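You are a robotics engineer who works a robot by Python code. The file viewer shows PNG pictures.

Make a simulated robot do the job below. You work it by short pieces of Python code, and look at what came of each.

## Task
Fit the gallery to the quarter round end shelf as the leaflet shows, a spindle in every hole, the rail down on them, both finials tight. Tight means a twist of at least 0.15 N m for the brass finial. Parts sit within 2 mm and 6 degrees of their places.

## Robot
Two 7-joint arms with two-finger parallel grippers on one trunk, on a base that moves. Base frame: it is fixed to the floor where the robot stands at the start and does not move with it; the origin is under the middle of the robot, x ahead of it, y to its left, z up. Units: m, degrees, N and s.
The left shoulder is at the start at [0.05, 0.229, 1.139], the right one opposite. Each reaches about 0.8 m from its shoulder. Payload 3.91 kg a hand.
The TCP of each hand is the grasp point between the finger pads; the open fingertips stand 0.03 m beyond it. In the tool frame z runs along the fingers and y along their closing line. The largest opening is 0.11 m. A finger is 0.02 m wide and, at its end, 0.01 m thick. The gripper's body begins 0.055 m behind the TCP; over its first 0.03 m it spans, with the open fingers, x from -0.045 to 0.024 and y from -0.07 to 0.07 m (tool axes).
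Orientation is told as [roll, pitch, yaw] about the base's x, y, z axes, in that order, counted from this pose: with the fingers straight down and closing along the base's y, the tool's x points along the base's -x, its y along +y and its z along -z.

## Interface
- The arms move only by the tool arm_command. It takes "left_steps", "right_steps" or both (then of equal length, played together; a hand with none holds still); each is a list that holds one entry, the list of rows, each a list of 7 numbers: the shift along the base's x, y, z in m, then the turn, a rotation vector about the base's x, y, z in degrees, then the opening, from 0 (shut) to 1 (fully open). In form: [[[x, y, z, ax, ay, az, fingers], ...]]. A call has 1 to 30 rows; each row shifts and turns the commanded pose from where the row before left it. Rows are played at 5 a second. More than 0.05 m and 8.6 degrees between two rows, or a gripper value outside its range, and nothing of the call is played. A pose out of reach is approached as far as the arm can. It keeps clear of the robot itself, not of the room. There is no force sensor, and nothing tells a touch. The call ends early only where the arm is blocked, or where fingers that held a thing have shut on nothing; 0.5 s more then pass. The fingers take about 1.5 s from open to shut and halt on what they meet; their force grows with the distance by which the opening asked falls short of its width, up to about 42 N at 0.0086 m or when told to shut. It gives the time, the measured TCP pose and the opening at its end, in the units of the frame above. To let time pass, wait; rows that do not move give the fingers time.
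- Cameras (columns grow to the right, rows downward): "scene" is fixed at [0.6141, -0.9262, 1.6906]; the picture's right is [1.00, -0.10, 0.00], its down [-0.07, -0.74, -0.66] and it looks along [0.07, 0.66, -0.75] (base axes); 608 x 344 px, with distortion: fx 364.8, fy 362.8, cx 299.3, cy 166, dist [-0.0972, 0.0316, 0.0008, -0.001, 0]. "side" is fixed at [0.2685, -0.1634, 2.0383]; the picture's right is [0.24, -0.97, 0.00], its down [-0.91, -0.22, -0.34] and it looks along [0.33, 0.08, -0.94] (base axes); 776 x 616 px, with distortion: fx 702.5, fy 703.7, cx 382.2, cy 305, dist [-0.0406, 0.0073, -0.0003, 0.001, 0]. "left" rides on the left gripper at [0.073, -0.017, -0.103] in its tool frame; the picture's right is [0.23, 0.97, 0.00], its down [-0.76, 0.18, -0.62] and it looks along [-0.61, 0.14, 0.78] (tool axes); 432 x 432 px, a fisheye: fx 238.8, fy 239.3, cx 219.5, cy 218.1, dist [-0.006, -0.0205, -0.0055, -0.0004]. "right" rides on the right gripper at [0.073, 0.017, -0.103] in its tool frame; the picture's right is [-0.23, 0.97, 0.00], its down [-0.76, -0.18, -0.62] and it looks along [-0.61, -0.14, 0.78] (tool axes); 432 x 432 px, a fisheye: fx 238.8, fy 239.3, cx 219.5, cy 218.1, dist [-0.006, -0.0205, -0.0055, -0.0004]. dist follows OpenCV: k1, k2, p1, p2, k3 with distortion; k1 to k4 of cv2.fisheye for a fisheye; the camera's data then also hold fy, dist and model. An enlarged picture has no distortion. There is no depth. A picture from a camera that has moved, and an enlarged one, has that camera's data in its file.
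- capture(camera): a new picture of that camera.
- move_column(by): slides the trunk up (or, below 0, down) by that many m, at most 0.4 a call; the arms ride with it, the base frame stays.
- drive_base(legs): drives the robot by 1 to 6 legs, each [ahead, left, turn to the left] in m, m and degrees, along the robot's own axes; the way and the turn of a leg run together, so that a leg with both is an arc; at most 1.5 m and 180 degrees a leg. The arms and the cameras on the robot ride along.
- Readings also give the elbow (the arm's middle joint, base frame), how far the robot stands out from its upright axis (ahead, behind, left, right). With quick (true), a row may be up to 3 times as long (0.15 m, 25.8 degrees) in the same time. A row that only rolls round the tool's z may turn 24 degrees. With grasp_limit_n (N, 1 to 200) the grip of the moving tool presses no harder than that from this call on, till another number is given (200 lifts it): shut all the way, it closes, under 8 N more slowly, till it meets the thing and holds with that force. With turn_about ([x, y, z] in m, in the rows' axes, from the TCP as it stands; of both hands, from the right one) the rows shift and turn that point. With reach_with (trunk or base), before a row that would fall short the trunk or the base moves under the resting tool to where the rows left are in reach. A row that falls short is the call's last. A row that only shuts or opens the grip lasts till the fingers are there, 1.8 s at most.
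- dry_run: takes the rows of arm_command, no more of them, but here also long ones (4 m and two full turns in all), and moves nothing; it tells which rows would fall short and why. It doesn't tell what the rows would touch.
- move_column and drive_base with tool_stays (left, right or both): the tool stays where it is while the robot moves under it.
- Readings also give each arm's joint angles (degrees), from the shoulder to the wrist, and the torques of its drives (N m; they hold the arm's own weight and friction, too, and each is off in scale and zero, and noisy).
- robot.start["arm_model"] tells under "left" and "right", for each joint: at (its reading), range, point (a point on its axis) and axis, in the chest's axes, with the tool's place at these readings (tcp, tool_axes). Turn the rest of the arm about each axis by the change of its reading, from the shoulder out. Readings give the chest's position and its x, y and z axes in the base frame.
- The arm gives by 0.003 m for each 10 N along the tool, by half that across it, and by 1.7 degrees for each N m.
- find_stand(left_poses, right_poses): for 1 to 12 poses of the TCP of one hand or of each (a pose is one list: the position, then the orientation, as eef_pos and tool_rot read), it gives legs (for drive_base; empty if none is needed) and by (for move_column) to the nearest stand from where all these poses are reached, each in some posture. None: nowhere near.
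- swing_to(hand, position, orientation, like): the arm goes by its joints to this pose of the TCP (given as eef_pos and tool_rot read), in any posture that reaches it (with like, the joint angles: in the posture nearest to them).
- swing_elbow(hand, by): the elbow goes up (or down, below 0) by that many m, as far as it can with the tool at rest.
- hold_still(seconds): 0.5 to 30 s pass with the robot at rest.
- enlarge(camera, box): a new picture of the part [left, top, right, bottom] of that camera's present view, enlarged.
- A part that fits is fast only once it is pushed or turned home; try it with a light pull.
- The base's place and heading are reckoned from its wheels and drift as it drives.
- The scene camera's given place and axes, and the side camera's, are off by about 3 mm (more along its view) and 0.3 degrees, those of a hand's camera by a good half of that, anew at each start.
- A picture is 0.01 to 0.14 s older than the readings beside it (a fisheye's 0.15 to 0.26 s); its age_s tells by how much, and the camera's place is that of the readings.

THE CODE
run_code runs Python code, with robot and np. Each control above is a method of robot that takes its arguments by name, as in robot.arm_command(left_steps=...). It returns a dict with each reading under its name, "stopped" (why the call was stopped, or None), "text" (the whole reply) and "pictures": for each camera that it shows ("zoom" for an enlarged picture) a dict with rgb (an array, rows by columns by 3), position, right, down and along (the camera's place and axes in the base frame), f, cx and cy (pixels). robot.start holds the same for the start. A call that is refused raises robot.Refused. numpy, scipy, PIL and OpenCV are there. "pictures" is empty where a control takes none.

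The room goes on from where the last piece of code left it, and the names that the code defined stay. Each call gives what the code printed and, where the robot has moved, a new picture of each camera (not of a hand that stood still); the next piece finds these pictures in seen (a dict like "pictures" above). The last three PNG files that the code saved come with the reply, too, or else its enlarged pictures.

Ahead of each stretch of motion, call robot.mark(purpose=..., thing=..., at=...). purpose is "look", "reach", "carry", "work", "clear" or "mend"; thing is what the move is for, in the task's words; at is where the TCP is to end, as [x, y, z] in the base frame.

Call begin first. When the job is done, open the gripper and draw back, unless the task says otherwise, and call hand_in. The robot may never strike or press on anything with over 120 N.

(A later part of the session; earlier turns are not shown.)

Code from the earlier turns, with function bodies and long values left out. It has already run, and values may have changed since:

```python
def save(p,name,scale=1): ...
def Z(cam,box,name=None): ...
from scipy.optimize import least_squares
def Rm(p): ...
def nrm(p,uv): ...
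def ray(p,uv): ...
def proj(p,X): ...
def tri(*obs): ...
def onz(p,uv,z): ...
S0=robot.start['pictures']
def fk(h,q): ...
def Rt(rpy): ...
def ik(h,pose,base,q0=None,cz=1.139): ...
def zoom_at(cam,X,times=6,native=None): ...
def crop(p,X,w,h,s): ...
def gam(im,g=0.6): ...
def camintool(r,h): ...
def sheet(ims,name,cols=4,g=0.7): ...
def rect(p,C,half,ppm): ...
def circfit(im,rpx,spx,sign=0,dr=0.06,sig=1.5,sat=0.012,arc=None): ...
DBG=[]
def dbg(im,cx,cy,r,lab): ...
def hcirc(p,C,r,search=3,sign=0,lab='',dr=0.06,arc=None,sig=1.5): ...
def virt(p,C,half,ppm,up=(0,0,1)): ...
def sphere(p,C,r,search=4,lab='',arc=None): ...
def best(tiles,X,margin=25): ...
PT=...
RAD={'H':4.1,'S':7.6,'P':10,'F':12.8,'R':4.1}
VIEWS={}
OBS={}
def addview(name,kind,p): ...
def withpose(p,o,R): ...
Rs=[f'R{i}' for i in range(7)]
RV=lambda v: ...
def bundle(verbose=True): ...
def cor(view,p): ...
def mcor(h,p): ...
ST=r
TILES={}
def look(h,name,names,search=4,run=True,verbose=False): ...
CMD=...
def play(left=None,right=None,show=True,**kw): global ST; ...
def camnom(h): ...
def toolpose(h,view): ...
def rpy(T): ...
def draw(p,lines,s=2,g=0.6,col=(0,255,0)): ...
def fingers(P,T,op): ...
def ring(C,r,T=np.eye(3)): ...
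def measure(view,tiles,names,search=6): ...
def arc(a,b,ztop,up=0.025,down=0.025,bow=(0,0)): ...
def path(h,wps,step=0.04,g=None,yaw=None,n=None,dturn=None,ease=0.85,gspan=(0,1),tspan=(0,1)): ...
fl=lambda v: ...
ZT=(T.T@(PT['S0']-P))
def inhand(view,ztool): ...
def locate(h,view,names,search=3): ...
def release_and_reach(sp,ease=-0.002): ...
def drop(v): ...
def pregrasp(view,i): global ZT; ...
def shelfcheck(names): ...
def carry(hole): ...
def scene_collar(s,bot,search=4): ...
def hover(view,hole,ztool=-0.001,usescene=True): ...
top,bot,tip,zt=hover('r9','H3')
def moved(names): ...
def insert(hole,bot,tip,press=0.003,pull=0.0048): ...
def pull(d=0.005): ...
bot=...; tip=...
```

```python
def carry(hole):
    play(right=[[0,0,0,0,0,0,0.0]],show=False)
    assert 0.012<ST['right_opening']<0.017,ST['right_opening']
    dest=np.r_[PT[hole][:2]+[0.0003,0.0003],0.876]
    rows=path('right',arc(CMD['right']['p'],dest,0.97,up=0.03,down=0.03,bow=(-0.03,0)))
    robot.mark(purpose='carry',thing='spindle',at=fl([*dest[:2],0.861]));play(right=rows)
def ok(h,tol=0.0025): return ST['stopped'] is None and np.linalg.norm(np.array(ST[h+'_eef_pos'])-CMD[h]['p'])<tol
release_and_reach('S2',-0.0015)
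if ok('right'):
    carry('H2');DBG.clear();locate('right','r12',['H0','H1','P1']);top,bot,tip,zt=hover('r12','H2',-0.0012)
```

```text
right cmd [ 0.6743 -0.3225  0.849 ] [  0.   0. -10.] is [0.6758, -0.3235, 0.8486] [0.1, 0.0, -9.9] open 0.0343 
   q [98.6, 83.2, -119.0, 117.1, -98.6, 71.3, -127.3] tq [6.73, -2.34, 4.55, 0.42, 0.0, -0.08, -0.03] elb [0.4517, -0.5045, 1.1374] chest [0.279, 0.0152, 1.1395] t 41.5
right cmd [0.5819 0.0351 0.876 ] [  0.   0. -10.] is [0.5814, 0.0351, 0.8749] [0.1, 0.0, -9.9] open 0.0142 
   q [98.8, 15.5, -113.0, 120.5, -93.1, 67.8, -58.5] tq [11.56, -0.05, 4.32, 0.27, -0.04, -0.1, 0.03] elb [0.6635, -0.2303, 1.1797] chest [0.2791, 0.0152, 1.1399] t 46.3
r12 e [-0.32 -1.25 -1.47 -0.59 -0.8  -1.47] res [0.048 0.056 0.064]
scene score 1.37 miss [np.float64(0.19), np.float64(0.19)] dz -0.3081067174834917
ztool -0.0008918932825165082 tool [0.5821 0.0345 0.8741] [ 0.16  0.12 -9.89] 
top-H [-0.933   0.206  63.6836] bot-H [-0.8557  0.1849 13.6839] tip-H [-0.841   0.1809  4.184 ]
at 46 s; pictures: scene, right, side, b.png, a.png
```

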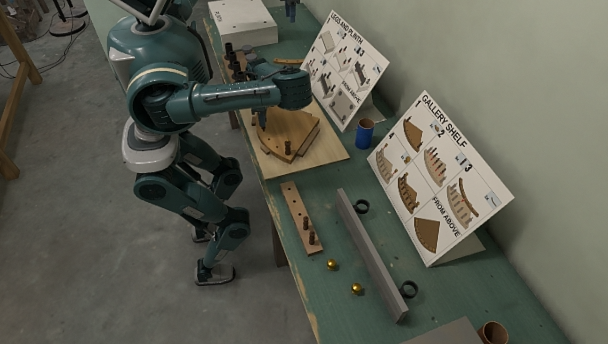

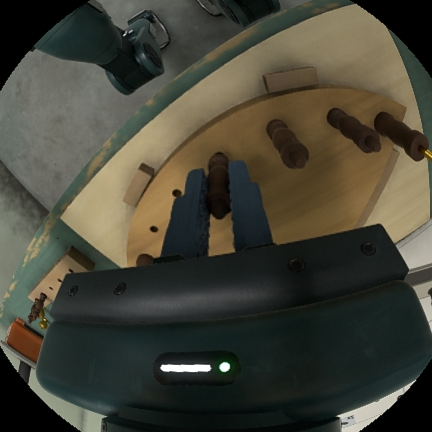

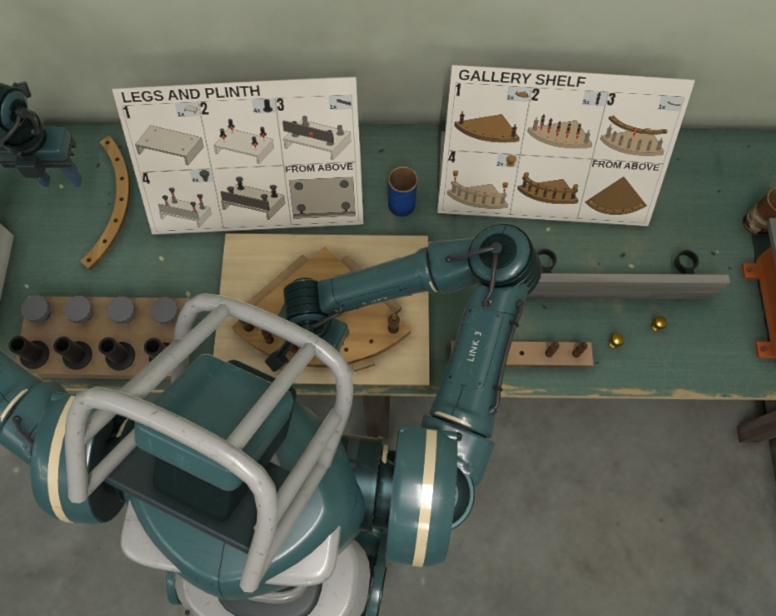

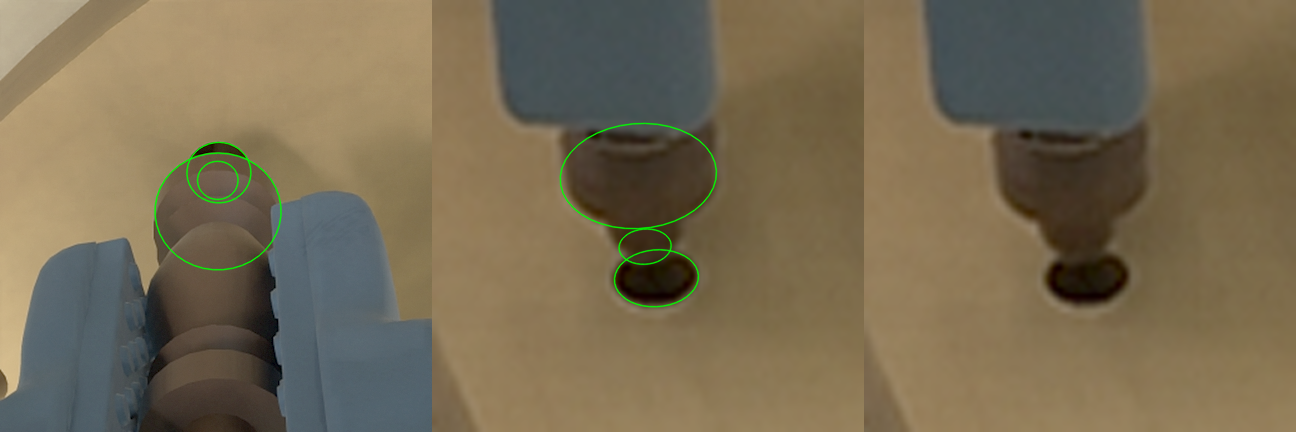

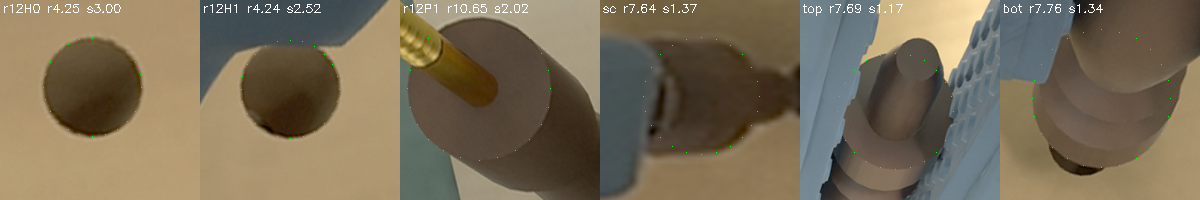

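```python
def seat(hole,feats,tag,gain=0.7):
    global top,bot,tip
    t2=tip.copy();t2[:2]=PT[hole][:2]+(tip-PT[hole])[:2]*gain
    insert(hole,bot,t2)
    DBG.clear();locate('right',tag+'a',feats);top,bot,tip,_=hover(tag+'a',hole,zt,False);drop(tag+'a')
    if abs(bot[2]-PT[hole][2])<0.001:
        pull(0.8628-CMD['right']['p'][2]);DBG.clear();locate('right',tag+'b',feats);top,bot,tip,_=hover(tag+'b',hole,zt,False);drop(tag+'b')
seat('H2',['H0','H1','P1'],'r13')
```

```text
right cmd [0.5824 0.035  0.8593] [  0.   0. -10.] is [0.5831, 0.0349, 0.8621] [0.1, -0.1, -9.9] open 0.0142 
   q [97.3, 15.1, -114.4, 119.7, -95.1, 67.0, -58.2] tq [9.3, -0.55, 2.91, -0.71, -0.14, -0.19, -0.01] elb [0.6655, -0.2302, 1.1702] chest [0.2787, 0.0151, 1.14] t 47.8
r13a H1 rejected 1.62
r13a e [ 0.04 -0.16 -1.47  0.21 -0.13 -0.15] res [0.008 0.016]
ztool -0.0008918932825165082 tool [0.583  0.0345 0.8605] [ 0.02  0.01 -9.95] 
top-H [-0.0569  0.2331 50.0567] bot-H [0.1124 0.2125 0.0567] tip-H [ 0.1446  0.2086 -9.4433]
right cmd [0.5824 0.035  0.8628] [  0.   0. -10.] is [0.5829, 0.0349, 0.8621] [0.1, -0.1, -9.9] open 0.0142 
   q [97.4, 15.1, -114.3, 119.9, -95.1, 67.0, -58.1] tq [11.61, 1.1, 4.39, -0.35, 0.06, -0.08, -0.02] elb [0.6655, -0.2302, 1.1702] chest [0.2791, 0.0152, 1.1397] t 48.3
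r13b H1 rejected 1.6
r13b e [ 0.12 -0.22 -1.46  0.31 -0.2   0.13] res [0.016 0.016]
ztool -0.0008918932825165082 tool [0.5829 0.0345 0.8606] [ 0.02 -0.01 -9.93] 
top-H [-0.1188  0.1815 50.1016] bot-H [0.0681 0.1464 0.1017] tip-H [ 0.1036  0.1397 -9.3983]
at 48 s; pictures: scene, right, side, b.png, a.png
```

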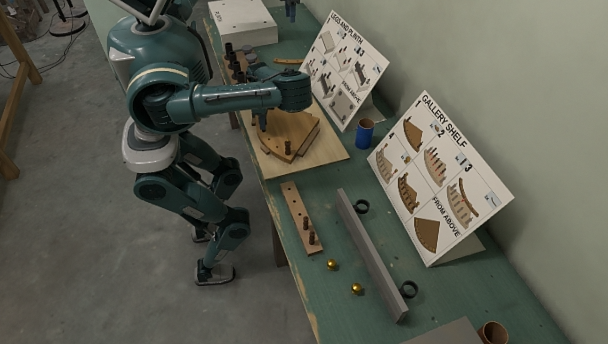

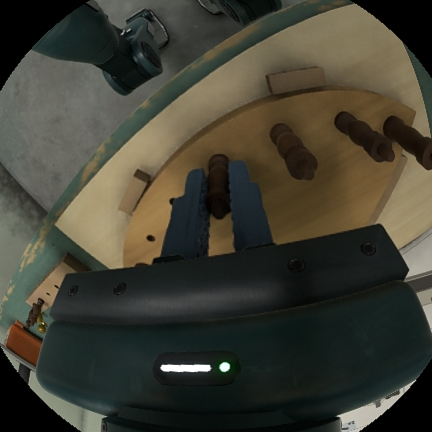

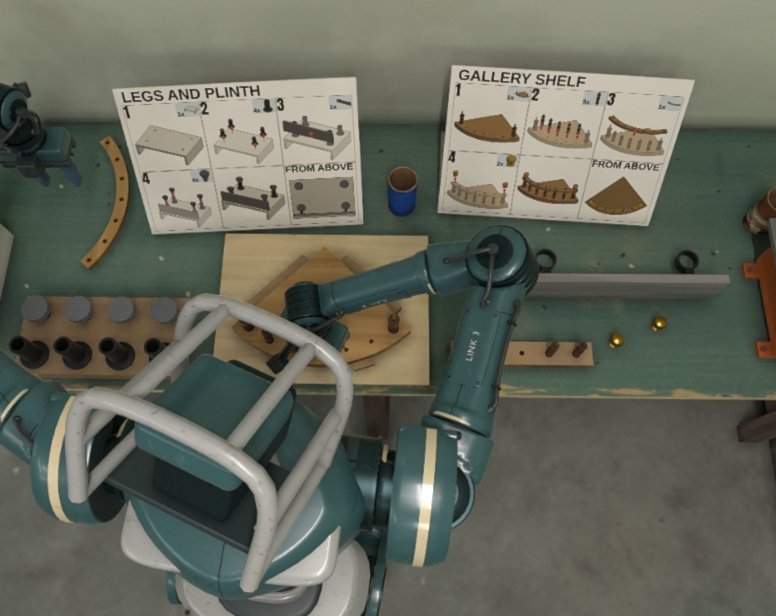

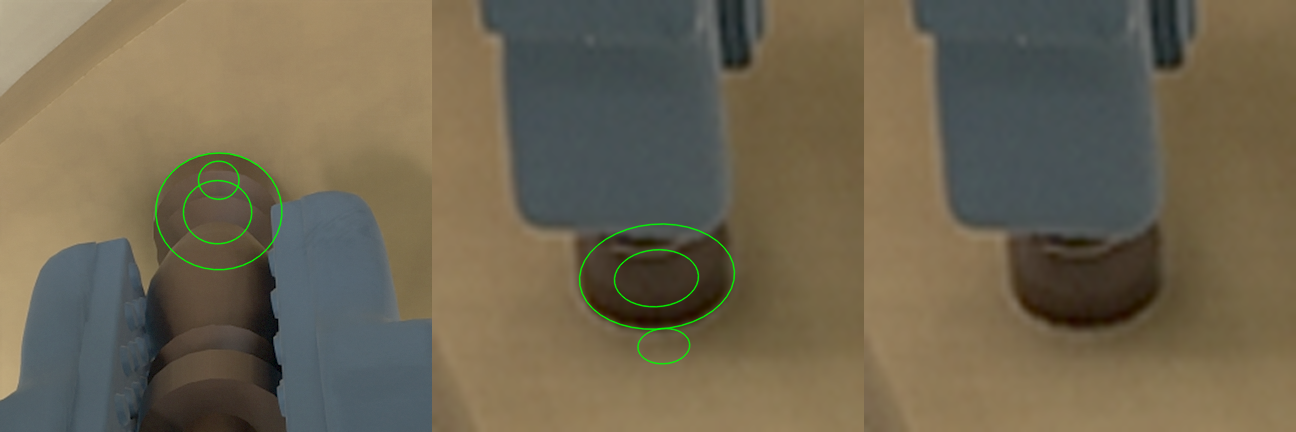

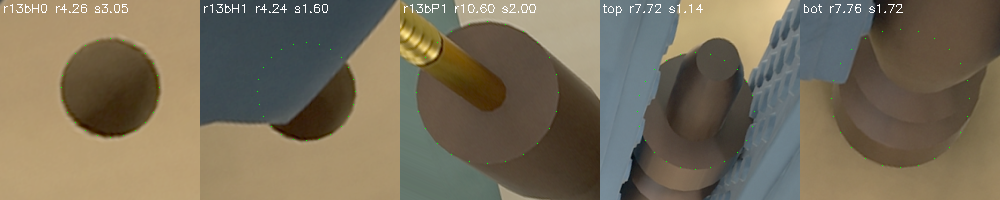

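```python
RAD.update(B=7.75,T=2.55)
def feat(p,n,search):
    if n[0]=='F':return sphere(p,PT[n],RAD['F'],search,n)
    if n[0]=='B':
        d=p['position']-PT[n];a=np.degrees(np.arctan2(-d[0],-d[1]));return hcirc(p,PT[n],7.75,search,1,n,dr=0.001,arc=(a-80,a+80))
    return hcirc(p,PT[n],RAD[n[0]],search,1 if n[0] in 'HRK' else 0,n)
def measure(view,tiles,names,search=6):
    V=VIEWS[view];tiles=[withpose(p,V.get('oc',V['o']),V.get('Rc',V['R'])) for p in tiles]
    for n in names:
        p=best(tiles,PT[n])
        if p is None: print(view,n,'not seen');continue
        X,r,s=feat(p,n,search)
        if s<(2.0 if n[0] in 'HRK' else 0.95): print(view,n,'rejected',round(s,2));continue
        c=(X-p['position'])@Rm(p);OBS[(view,n)]=c/np.linalg.norm(c)
def landmarks(view,idx):
    nc=cor(view,TILES[view]['native'])
    for i in idx:
        for c,dz in(('B',0),('T',0.0595)):
            n=f'{c}{i}';PT[n]=PT[f'H{i}']+[0,0,dz];X,r,s=feat(cor(view,zoom_at('right',PT[n],6,nc)),n,2);print(n,((X-PT[n])*1000).round(2),round(r,2),round(s,2));PT[n]=X
DBG.clear();landmarks('r13b',[2,3,4]);sheet(DBG,'c.png',8,1)
play(right=[[0,0,0.0013,0,0,0,0]])
DBG.clear();locate('right','r14',['H0','P1','B3','B4']);print(toolpose('right','r14')[0]);drop('r14')
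```

```text
B2 [0.08 0.08 0.  ] 7.74 1.82
T2 [-0.08  0.12  0.  ] 2.58 2.13
B3 [ 0.29 -0.14  0.  ] 7.76 1.91
T3 [ 0.23 -0.1   0.  ] 2.6 1.65
B4 [0.09 0.01 0.  ] 7.74 2.66
T4 [-0.11 -0.13  0.  ] 2.58 1.92
right cmd [0.5824 0.035  0.8641] [  0.   0. -10.] is [0.5814, 0.0345, 0.8641] [0.2, -0.1, -10.0] open 0.0142 
   q [97.5, 15.1, -114.1, 120.1, -95.0, 67.1, -58.0] tq [11.72, 0.09, 4.52, 0.26, 0.23, -0.1, -0.04] elb [0.6662, -0.2259, 1.1725] chest [0.2792, 0.0152, 1.1398] t 49.0
r14 e [-0.46  0.38 -1.81  0.7  -0.04  0.68] res [0.056 0.056 0.056 0.08 ]
[0.5824 0.0346 0.8623]
at 49 s; pictures: scene, side, c.png
```

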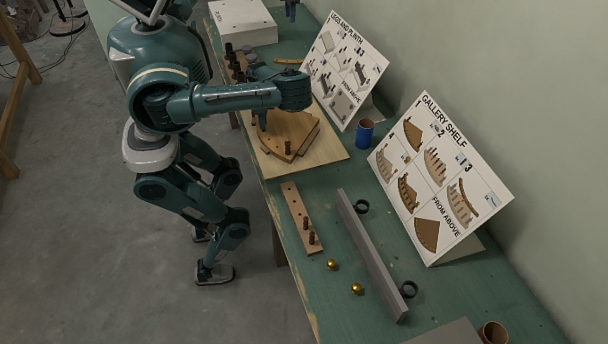

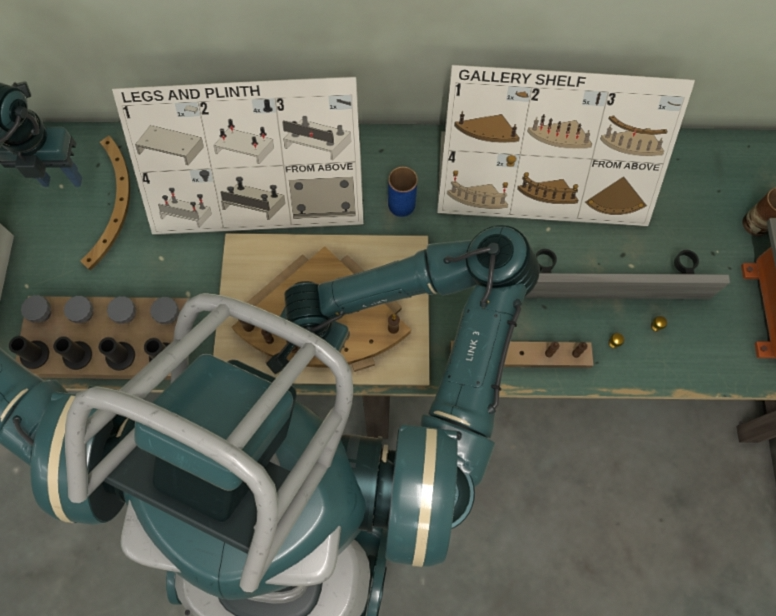

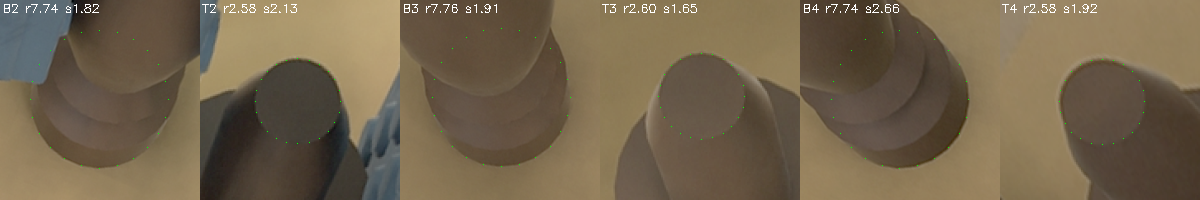

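```python
robot.mark(purpose='work',thing='spindle',at=fl([*CMD['right']['p'][:2],0.861]))
rows=[[0,0,dz,0,0,0,0] for dz in (0.004,0.005,0.002,0,-0.003,-0.005,-0.004,-0.003,-0.003,-0.002,-0.0015)]
play(right=rows)
DBG.clear();locate('right','r15',['H0','P1','B3','B4']);top,bot,tip,_=hover('r15','H2',zt,False);drop('r15')
play(right=[[0,0,dz,0,0,0,0] for dz in (0.004,0.004,0.0025)])
DBG.clear();locate('right','r16',['H0','P1','B3','B4']);top,bot,tip,_=hover('r16','H2',zt,False);drop('r16')
```

```text
right cmd [0.5824 0.035  0.8536] [  0.   0. -10.] is [0.5824, 0.0344, 0.8611] [0.0, -0.1, -10.0] open 0.0142 
   q [97.0, 15.1, -114.2, 119.7, -95.3, 67.2, -58.2] tq [5.93, -1.59, 0.65, -1.33, -0.27, -0.58, -0.02] elb [0.6652, -0.228, 1.1666] chest [0.2771, 0.0146, 1.1402] t 51.3
r15 e [-1.4  -0.24 -0.81  1.08 -0.47  0.9 ] res [0.048 0.016 0.032 0.04 ]
ztool -0.0008918932825165082 tool [0.5825 0.0341 0.8605] [ 0.07 -0.14 -9.92] 
top-H [-0.527  -0.2586 50.0007] bot-H [-0.2096 -0.2183  0.0009] tip-H [-0.1493 -0.2106 -9.4991]
right cmd [0.5824 0.035  0.8641] [  0.   0. -10.] is [0.5829, 0.0351, 0.8646] [0.2, -0.2, -9.9] open 0.0142 
   q [97.3, 15.3, -113.9, 120.2, -95.2, 67.4, -57.9] tq [11.92, -0.56, 4.47, 1.32, 0.22, -0.07, 0.04] elb [0.6643, -0.2312, 1.1707] chest [0.2783, 0.0153, 1.1402] t 52.3
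r16 e [ 0.29 -0.42 -2.43 -0.08 -0.67 -0.01] res [0.032 0.088 0.056 0.072]
ztool -0.0008918932825165082 tool [0.5826 0.0342 0.8612] [ 0.13 -0.07 -9.97] 
top-H [-0.4399 -0.0744 50.7614] bot-H [-0.279   0.2913  0.7616] tip-H [-0.2484  0.3608 -8.7384]
at 52 s; pictures: scene, side, b.png, a.png
```

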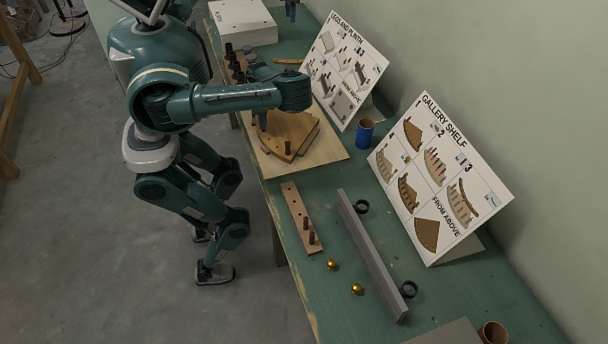

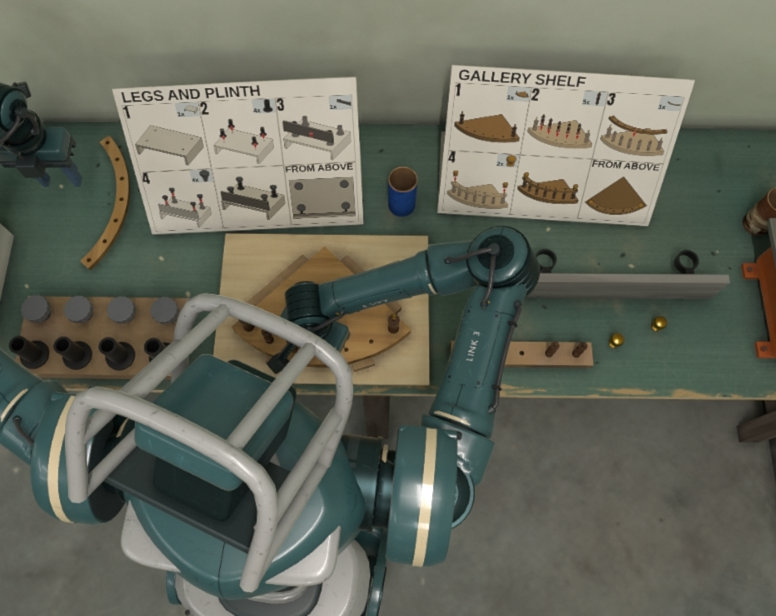

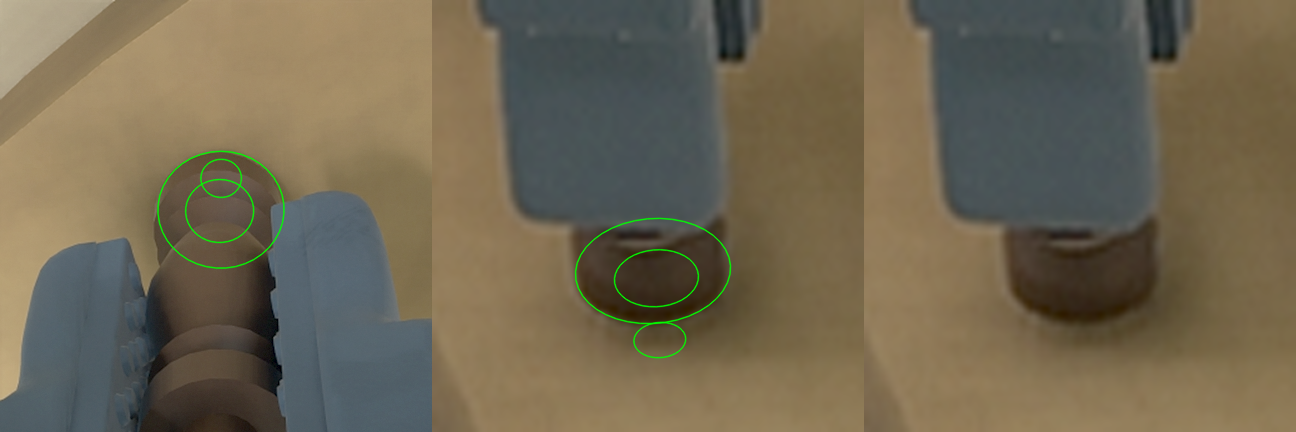

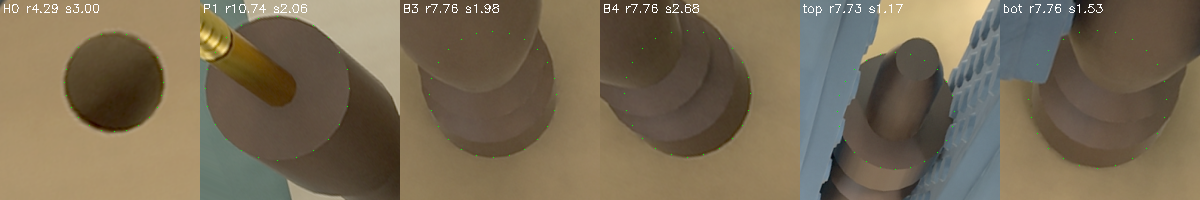

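```python
release_and_reach('S3',-0.0035)
if ok('right'):
    carry('H1');DBG.clear();locate('right','r17',['B3','B4','T3','T4']);landmarks('r17',[2]);top,bot,tip,zt=hover('r17','H1',-0.001)
```

```text
right cmd [ 0.6859 -0.371   0.849 ] [  0.   0. -10.] is [0.6855, -0.3705, 0.8495] [-0.2, -0.1, -10.0] open 0.0341 
   q [97.4, 86.6, -117.0, 110.6, -96.9, 71.7, -137.4] tq [6.33, -2.41, 4.67, 0.2, 0.01, -0.07, -0.02] elb [0.4374, -0.5093, 1.1373] chest [0.2771, 0.0149, 1.1405] t 57.6
right cmd [ 0.5982 -0.0099  0.876 ] [  0.   0. -10.] is [0.5973, -0.0103, 0.8751] [0.0, -0.1, -10.0] open 0.0142 
   q [97.6, 25.7, -113.2, 124.7, -95.8, 69.8, -63.7] tq [11.58, 0.88, 4.33, 0.16, 0.06, -0.05, -0.02] elb [0.6579, -0.2848, 1.1701] chest [0.2771, 0.0149, 1.1409] t 62.4
r17 e [-1.06 -0.1   0.08 -0.43 -0.8  -0.99] res [0.048 0.08  0.104 0.056]
B2 [-0.27 -0.02  0.  ] 7.74 2.06
T2 [-0.39 -0.07  0.  ] 2.57 1.52
scene score 1.5 miss [np.float64(0.05), np.float64(0.05)] dz -0.67505420432179
ztool -0.00032494579567821005 tool [ 0.5976 -0.0102  0.8748] [ 0.02 -0.02 -9.9 ] 
top-H [-0.9198  0.3331 63.7803] bot-H [-1.0198  0.3295 13.7803] tip-H [-1.0388  0.3288  4.2803]
at 62 s; pictures: scene, right, side, b.png, a.png
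```

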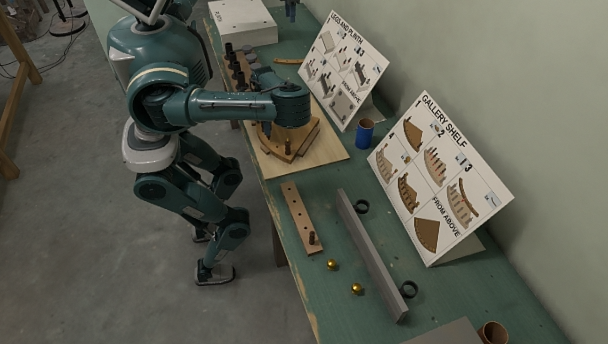

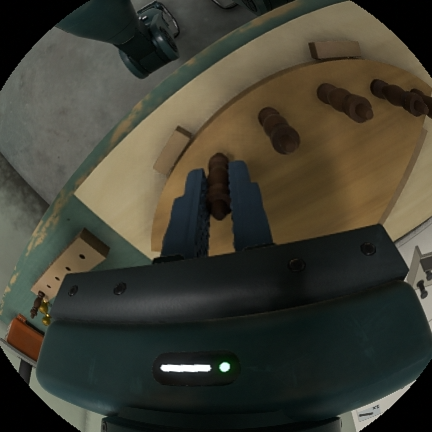

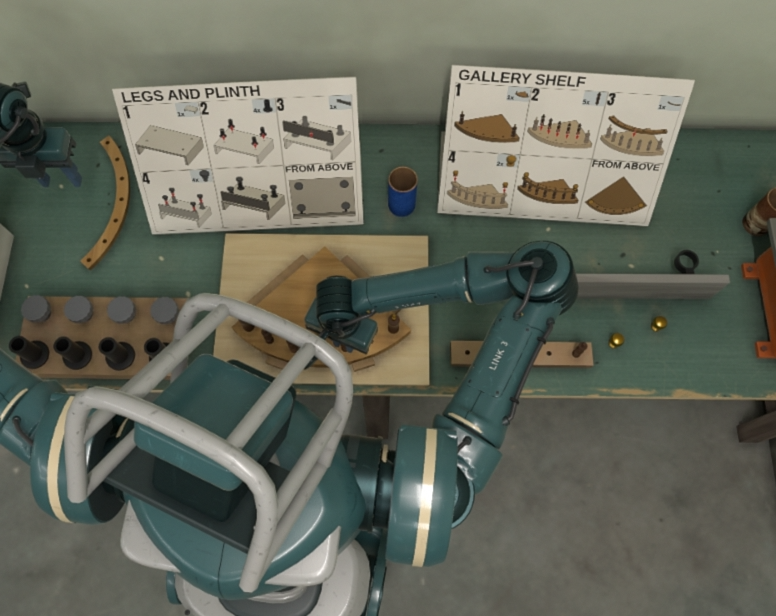

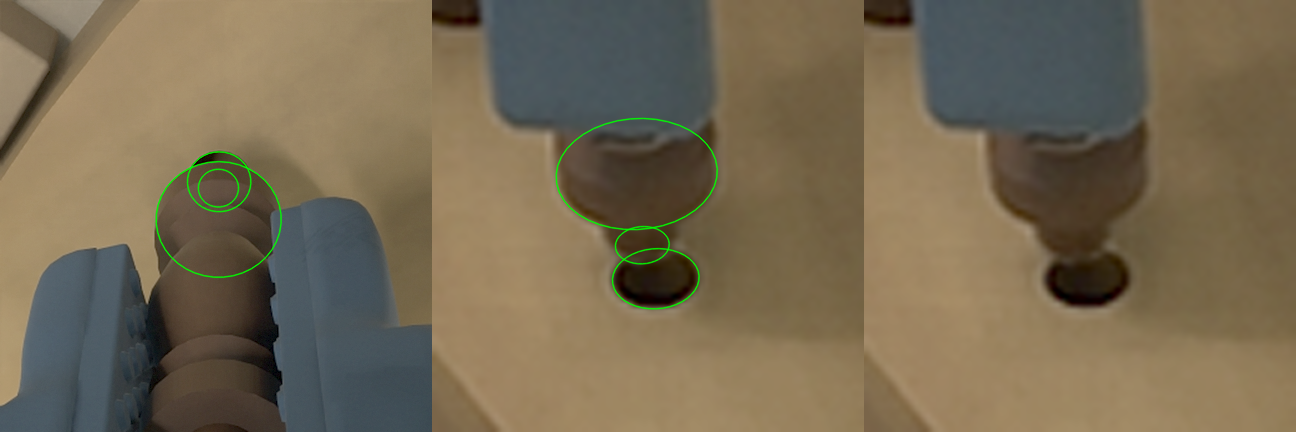

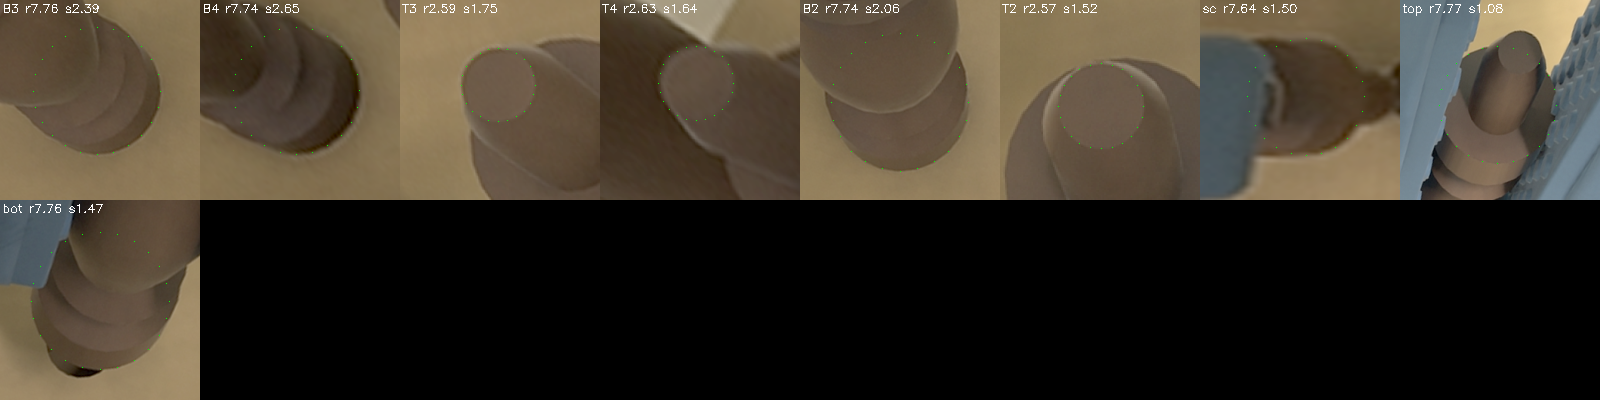

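```python
def seat(hole,feats,tag,gain=0.75):
    global top,bot,tip
    t2=tip.copy();t2[:2]=PT[hole][:2]+(tip-PT[hole])[:2]*gain
    insert(hole,bot,t2,press=0.004)
    DBG.clear();locate('right',tag,feats);top,bot,tip,_=hover(tag,hole,zt,False);drop(tag)
    return abs(bot[2]-PT[hole][2])<0.001 and np.linalg.norm((bot-PT[hole])[:2])<0.001
drop('r17');drop('r12');drop('r9')
if seat('H1',['B2','T2','B3','B4','T3'],'r18'):
    release_and_reach('S4',0.002)
    if ok('right'):
        carry('H0');DBG.clear();locate('right','r19',['B2','B3','T2','T3','B4']);landmarks('r19',[1]);top,bot,tip,zt=hover('r19','H0',-0.0008);drop('r19')
```

```text
right cmd [ 0.599  -0.0102  0.8582] [  0.   0. -10.] is [0.5991, -0.0107, 0.8608] [0.0, -0.2, -10.0] open 0.0142 
   q [95.9, 25.3, -114.5, 123.8, -98.0, 68.9, -63.5] tq [8.41, -1.01, 2.37, -0.5, -0.18, -0.25, 0.01] elb [0.658, -0.2852, 1.1609] chest [0.2777, 0.0143, 1.1404] t 63.9
r18 e [ 0.29 -0.3  -0.33 -0.61 -0.35 -0.48] res [0.08  0.056 0.064 0.048 0.096]
ztool -0.00032494579567821005 tool [ 0.5988 -0.0107  0.8605] [-0.02 -0.11 -9.93] 
top-H [ 0.2546 -0.2058 49.4961] bot-H [ 0.2614 -0.2101 -0.5038] tip-H [  0.2627  -0.2109 -10.0038]
right cmd [ 0.6975 -0.4196  0.849 ] [  0.   0. -10.] is [0.697, -0.4189, 0.8484] [-0.2, 0.0, -10.0] open 0.0341 
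   q [96.3, 88.3, -115.0, 102.5, -94.2, 71.8, -147.6] tq [7.08, -1.6, 4.96, 0.14, -0.05, -0.05, 0.05] elb [0.4287, -0.507, 1.1347] chest [0.2779, 0.0147, 1.1387] t 69.2
right cmd [ 0.6242 -0.0502  0.876 ] [  0.   0. -10.] is [0.6237, -0.0496, 0.8749] [0.0, 0.0, -9.9] open 0.014 
   q [92.6, 36.5, -108.9, 125.1, -98.4, 74.6, -73.1] tq [12.12, 0.53, 4.64, 1.06, 0.08, 0.03, -0.02] elb [0.6401, -0.3383, 1.1471] chest [0.2776, 0.015, 1.1417] t 74.3
r19 e [ 1.21 -0.44 -1.78  0.56  1.97 -2.22] res [0.096 0.256 0.064 0.192 3.976]
B1 [ 0.25 -0.13  0.  ] 7.76 2.22
T1 [ 0.21 -0.2   0.  ] 2.6 1.49
scene score 0.25 miss [np.float64(0.31), np.float64(0.31)] dz -1.005784513090302
ztool -0.0008 tool [ 0.6238 -0.0507  0.8734] [ 0.09  0.05 -9.65] 
top-H [-1.0902  0.1085 62.8893] bot-H [-1.185   0.2574 12.8894] tip-H [-1.203   0.2857  3.3894]
at 74 s; pictures: scene, right, side, b.png, a.png
```

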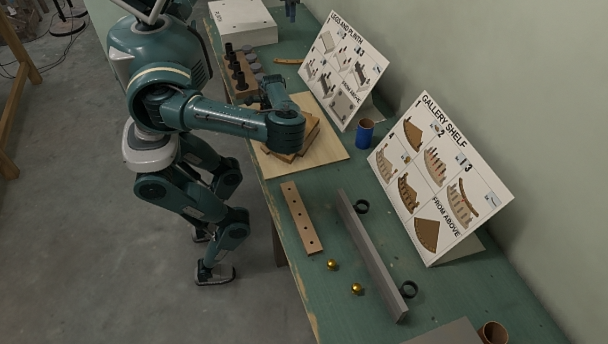

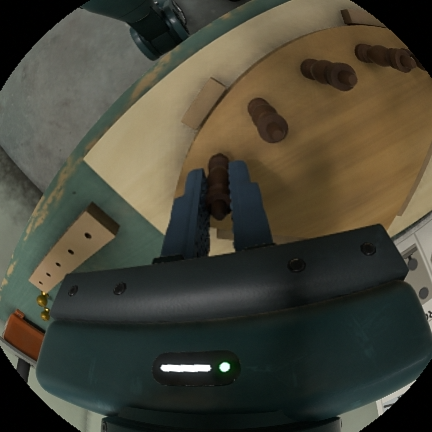

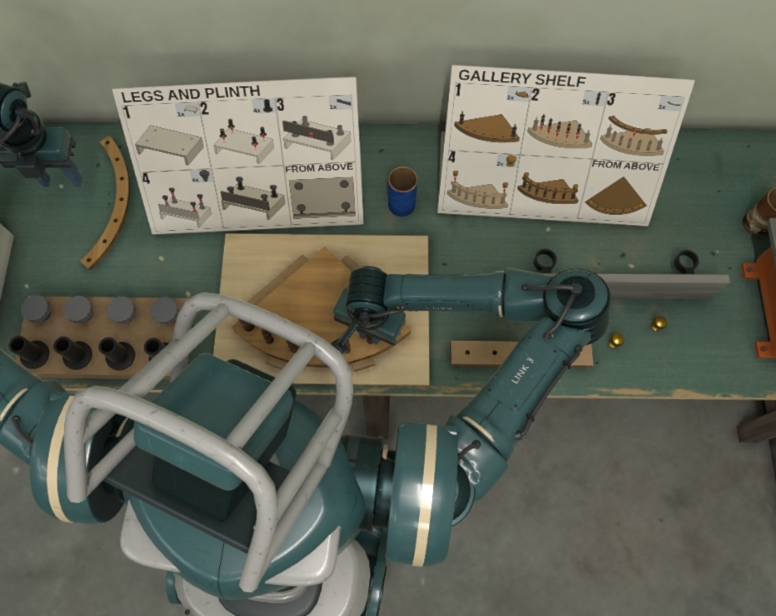

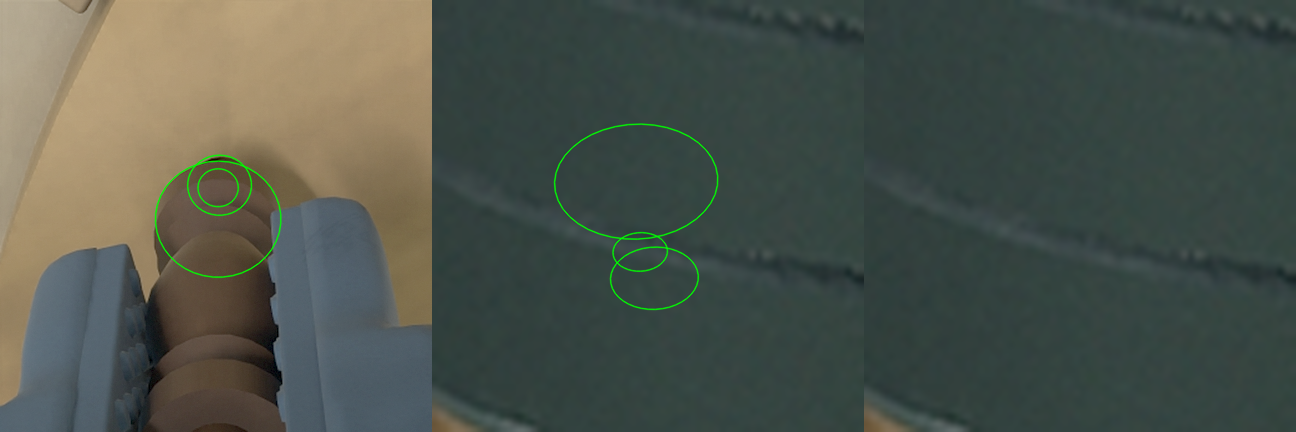

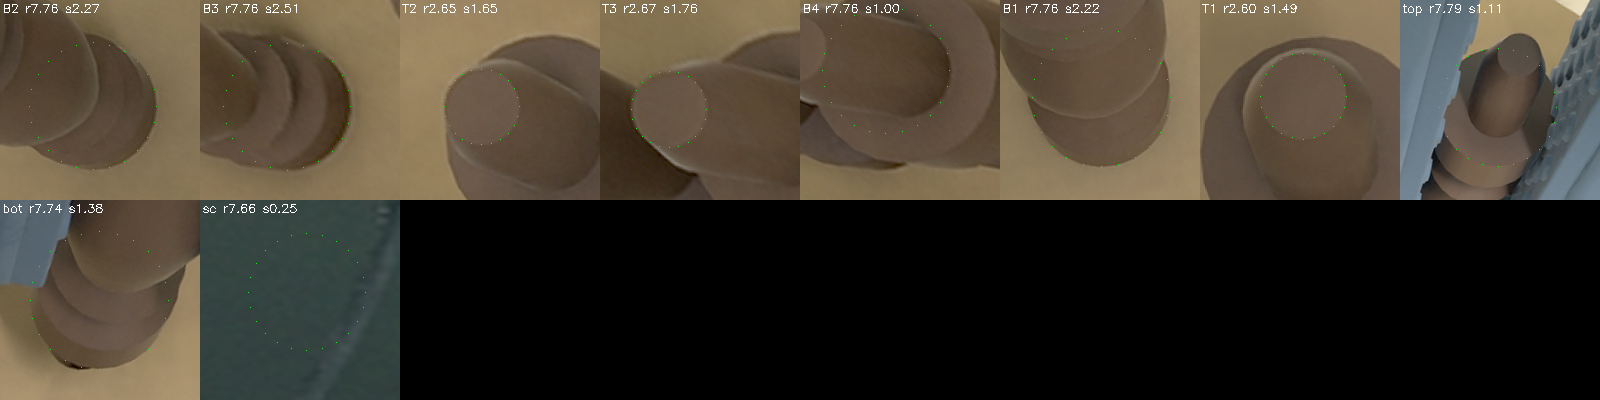

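```python
DBG.clear();locate('right','r19',['B2','B3','T2','T3','K0','K1']);landmarks('r19',[1]);top,bot,tip,zt=hover('r19','H0',-0.001,False);drop('r19')
if np.linalg.norm((tip-PT['H0'])[:2])<0.002: print(seat('H0',['B2','B3','T2','B1','T1','K0'],'r20'))
```

```text
r19 e [ 0.89 -0.17 -1.93 -0.41 -0.92  0.97] res [0.088 0.064 0.04  0.024 0.016 0.032]
B1 [ 0.07 -0.17  0.  ] 7.74 2.22
T1 [-0.03 -0.2   0.  ] 2.6 1.47
ztool -0.001 tool [ 0.6235 -0.0508  0.8733] [ 0.06  0.   -9.9 ] 
top-H [-1.564   0.0708 63.0064] bot-H [-1.7522  0.6395 13.0064] tip-H [-1.7879  0.7476  3.5064]
right cmd [ 0.6256 -0.0508  0.859 ] [  0.   0. -10.] is [0.6245, -0.0505, 0.861] [0.0, -0.1, -9.9] open 0.014 
   q [90.9, 36.2, -109.9, 124.0, -100.5, 73.6, -73.3] tq [8.87, -1.04, 3.03, -0.3, -0.16, -0.27, 0.01] elb [0.639, -0.3392, 1.1405] chest [0.2772, 0.015, 1.1419] t 75.9
r20 e [ 1.01  0.86 -0.64  0.42  0.59  0.32] res [0.04  0.088 0.04  0.072 0.032 0.032]
ztool -0.001 tool [ 0.6253 -0.051   0.8602] [ 0.03 -0.07 -9.91] 
top-H [ 0.2554 -0.1794 49.8886] bot-H [ 0.3682 -0.1173 -0.1113] tip-H [ 0.3896 -0.1055 -9.6113]
True
at 76 s; pictures: scene, right, side, b.png, a.png
```

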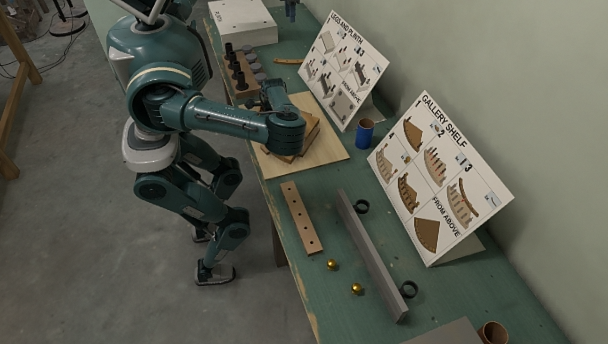

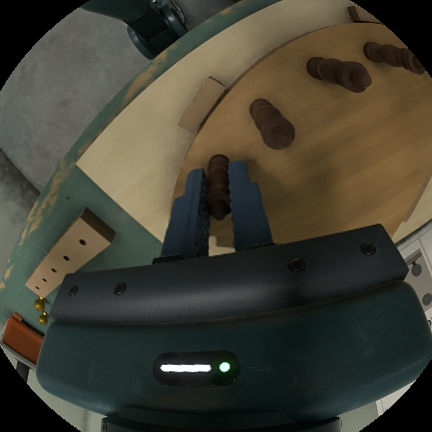

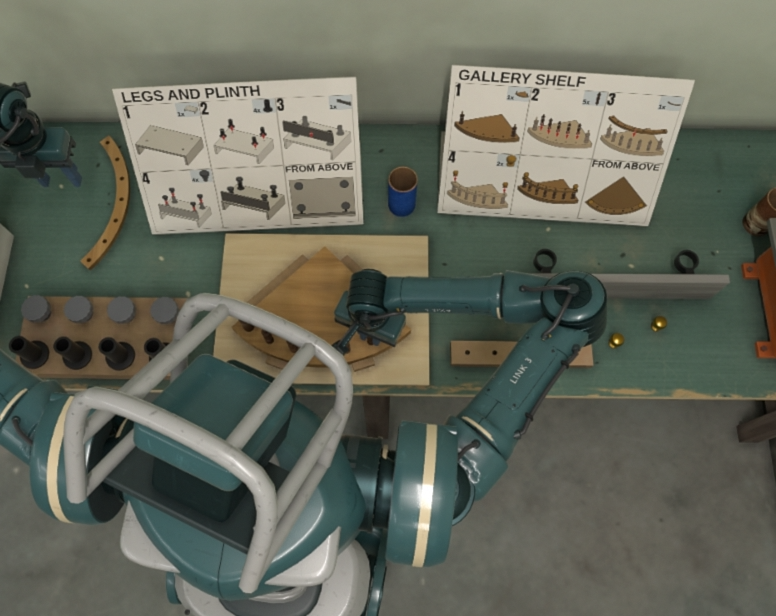

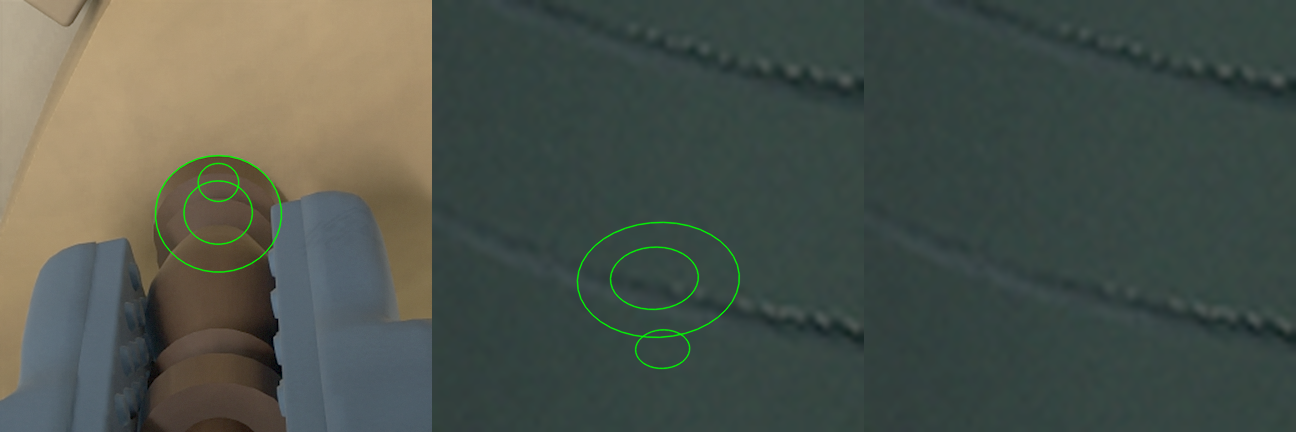

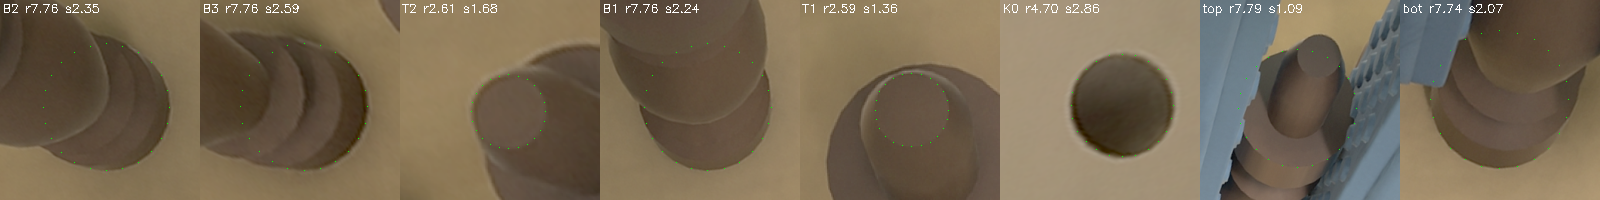

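```python
nl=cor('l2',TILES['l2']['native']);si=cor('si',S0['side']);sc=cor('sc',S0['scene'])
A=tri((si,(151,233.5)),(nl,(283.5,126.5)));print('leaflet bottom-left',A)
B=tri((si,(113,88)),(sc,(332,10)));print('leaflet top-left',B)
print('leg top',tri((si,(62,345)),(sc,(238.5,61))),tri((si,(18,345)),(sc,(229.5,40))))
X=PT['R0'];t=cor('l2',zoom_at('left',X,6,nl));s=cor('sc',zoom_at('scene',X,6,sc))
A_=np.array([PT[n][:2] for n in Rs]);f=least_squares(lambda c:np.linalg.norm(A_-c[:2],axis=1)-c[2],[0.75,0.7,0.2]);RC=f.x;print('rail arc',RC)
an=np.arctan2(*(A_-RC[:2]).T[::-1]);print(np.degrees(an))
def arcl(r,z,ex=0.05):
    a=np.linspace(an[0]-ex,an[-1]+ex,80);return np.c_[RC[0]+r*np.cos(a),RC[1]+r*np.sin(a),np.full(80,z)]
ln=[arcl(RC[2]+.011,X[2]),arcl(RC[2]-.011,X[2]),arcl(RC[2]+.011,X[2]-0.012)]
sheet([draw(t,ln,2),draw(crop(s,PT['R1'],216,216,1),ln,4)],'a.png',2,1)
save(zoom_at('scene',[0.5,0.42,0.86],4,sc),'b.png',1.5)
for uv in[(18,345),(62,345)]:print(onz(si,uv,0.89),proj(sc,onz(si,uv,0.89)))
```

```text
leaflet bottom-left (array([0.7412, 0.4301, 0.7873]), [np.float64(1.46), np.float64(1.46)])
leaflet top-left (array([0.8834, 0.4713, 1.045 ]), [np.float64(1.99), np.float64(1.99)])
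leg top (array([0.4815, 0.5019, 0.8106]), [np.float64(4.21), np.float64(4.21)]) (array([0.4497, 0.5304, 0.8982]), [np.float64(6.99), np.float64(6.99)])
rail arc [0.7434 0.7197 0.212 ]
[-114.7268 -101.7384  -88.7524  -75.7568  -62.7677  -49.7999  -36.8236]
[0.4443 0.5322 0.89  ] [227.0512  42.3032]
[0.4634 0.4572 0.89  ] [230.9464  51.0127]
at 76 s; pictures: a.png, b.png
```

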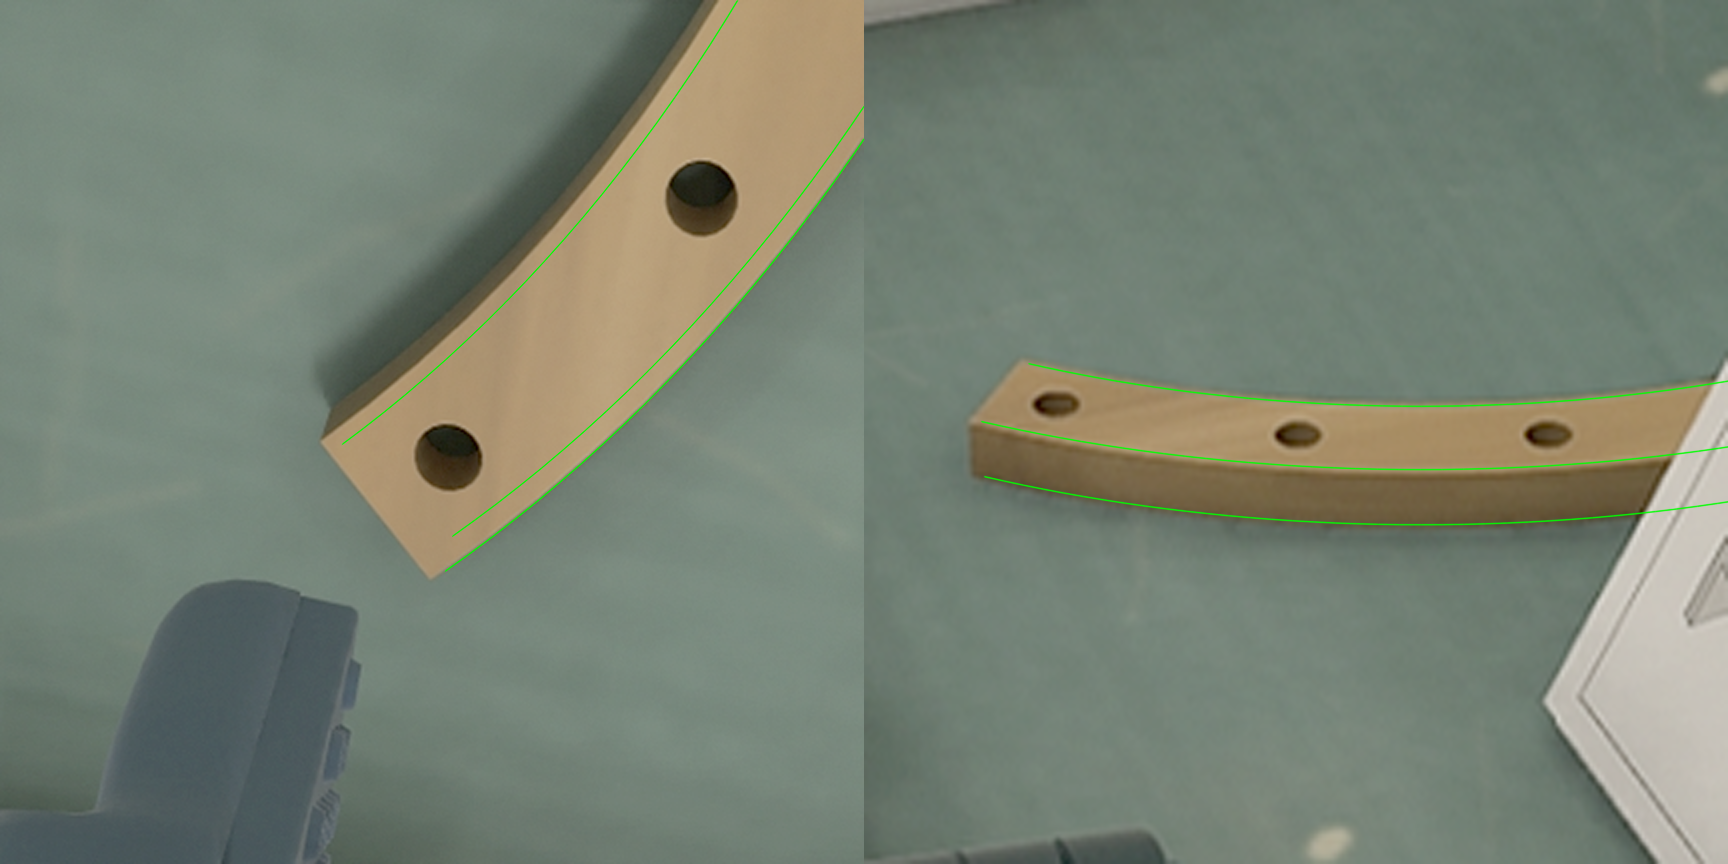

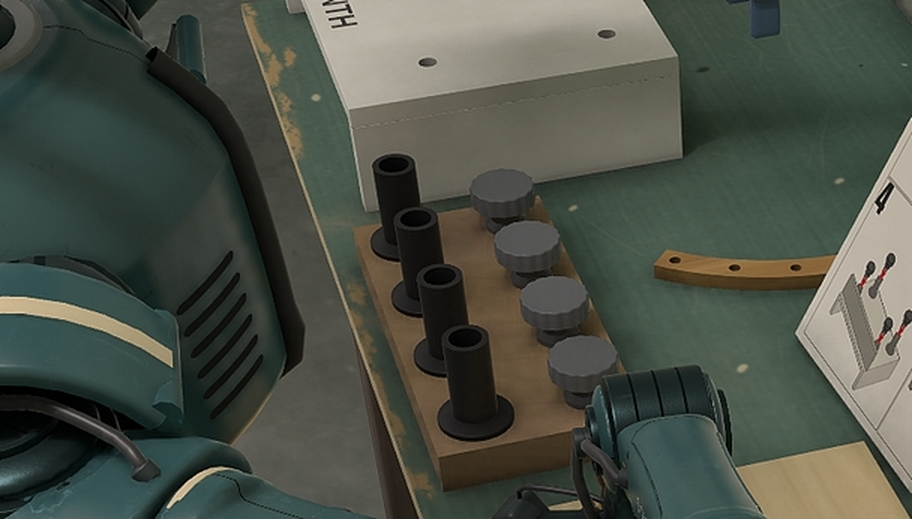

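```python
c,M=camnom('left');pt=withpose(TILES['l2']['native'],c,M)
for uv in[(66,227),(378,273),(39,283),(387,316),(13,338),(401,360)]:
    o,d=ray(pt,uv);print(uv,o+d*(0.024-o[0])/d[0])
rail_dest=np.r_[PT['R3'][:2],0.8115]
Lw=arc(CMD['left']['p'],rail_dest+[0,0,0.045],1.0,up=0,down=0.03)
Lw=[CMD['left']['p']*(1-t)**2+2*t*(1-t)*np.r_[rail_dest[:2]+[0,0.006],0.97]+t*t*(rail_dest+[0,0,0.045]) for t in np.linspace(0,1,30)]
fin0=np.r_[PT['F0'][:2],0.885]
Rr=path('right',arc(CMD['right']['p']+[0,0,.002],fin0,0.975,up=0.05,down=0.02,bow=(-0.02,0)),g=0.4,gspan=(.35,.6),yaw=-28,tspan=(.3,.9))
L=path('left',Lw,n=len(Rr),yaw=194.24,g=0.36)
print(len(L),robot.dry_run(left_steps=[L+[[0,0,-0.045,0,0,0,.36]]],right_steps=[Rr+[[0,0,-0.07,0,0,0,.4]]])['text'])
```

```text
(66, 227) [ 0.024  -0.0524 -0.0575]
(378, 273) [ 0.024   0.0586 -0.0561]
(39, 283) [ 0.024  -0.051  -0.0783]
(387, 316) [ 0.024   0.0526 -0.0762]
(13, 338) [ 0.024  -0.0521 -0.0953]
(401, 360) [ 0.024   0.0526 -0.0941]
21 every row is in reach
at 76 s; pictures: scene, side
```

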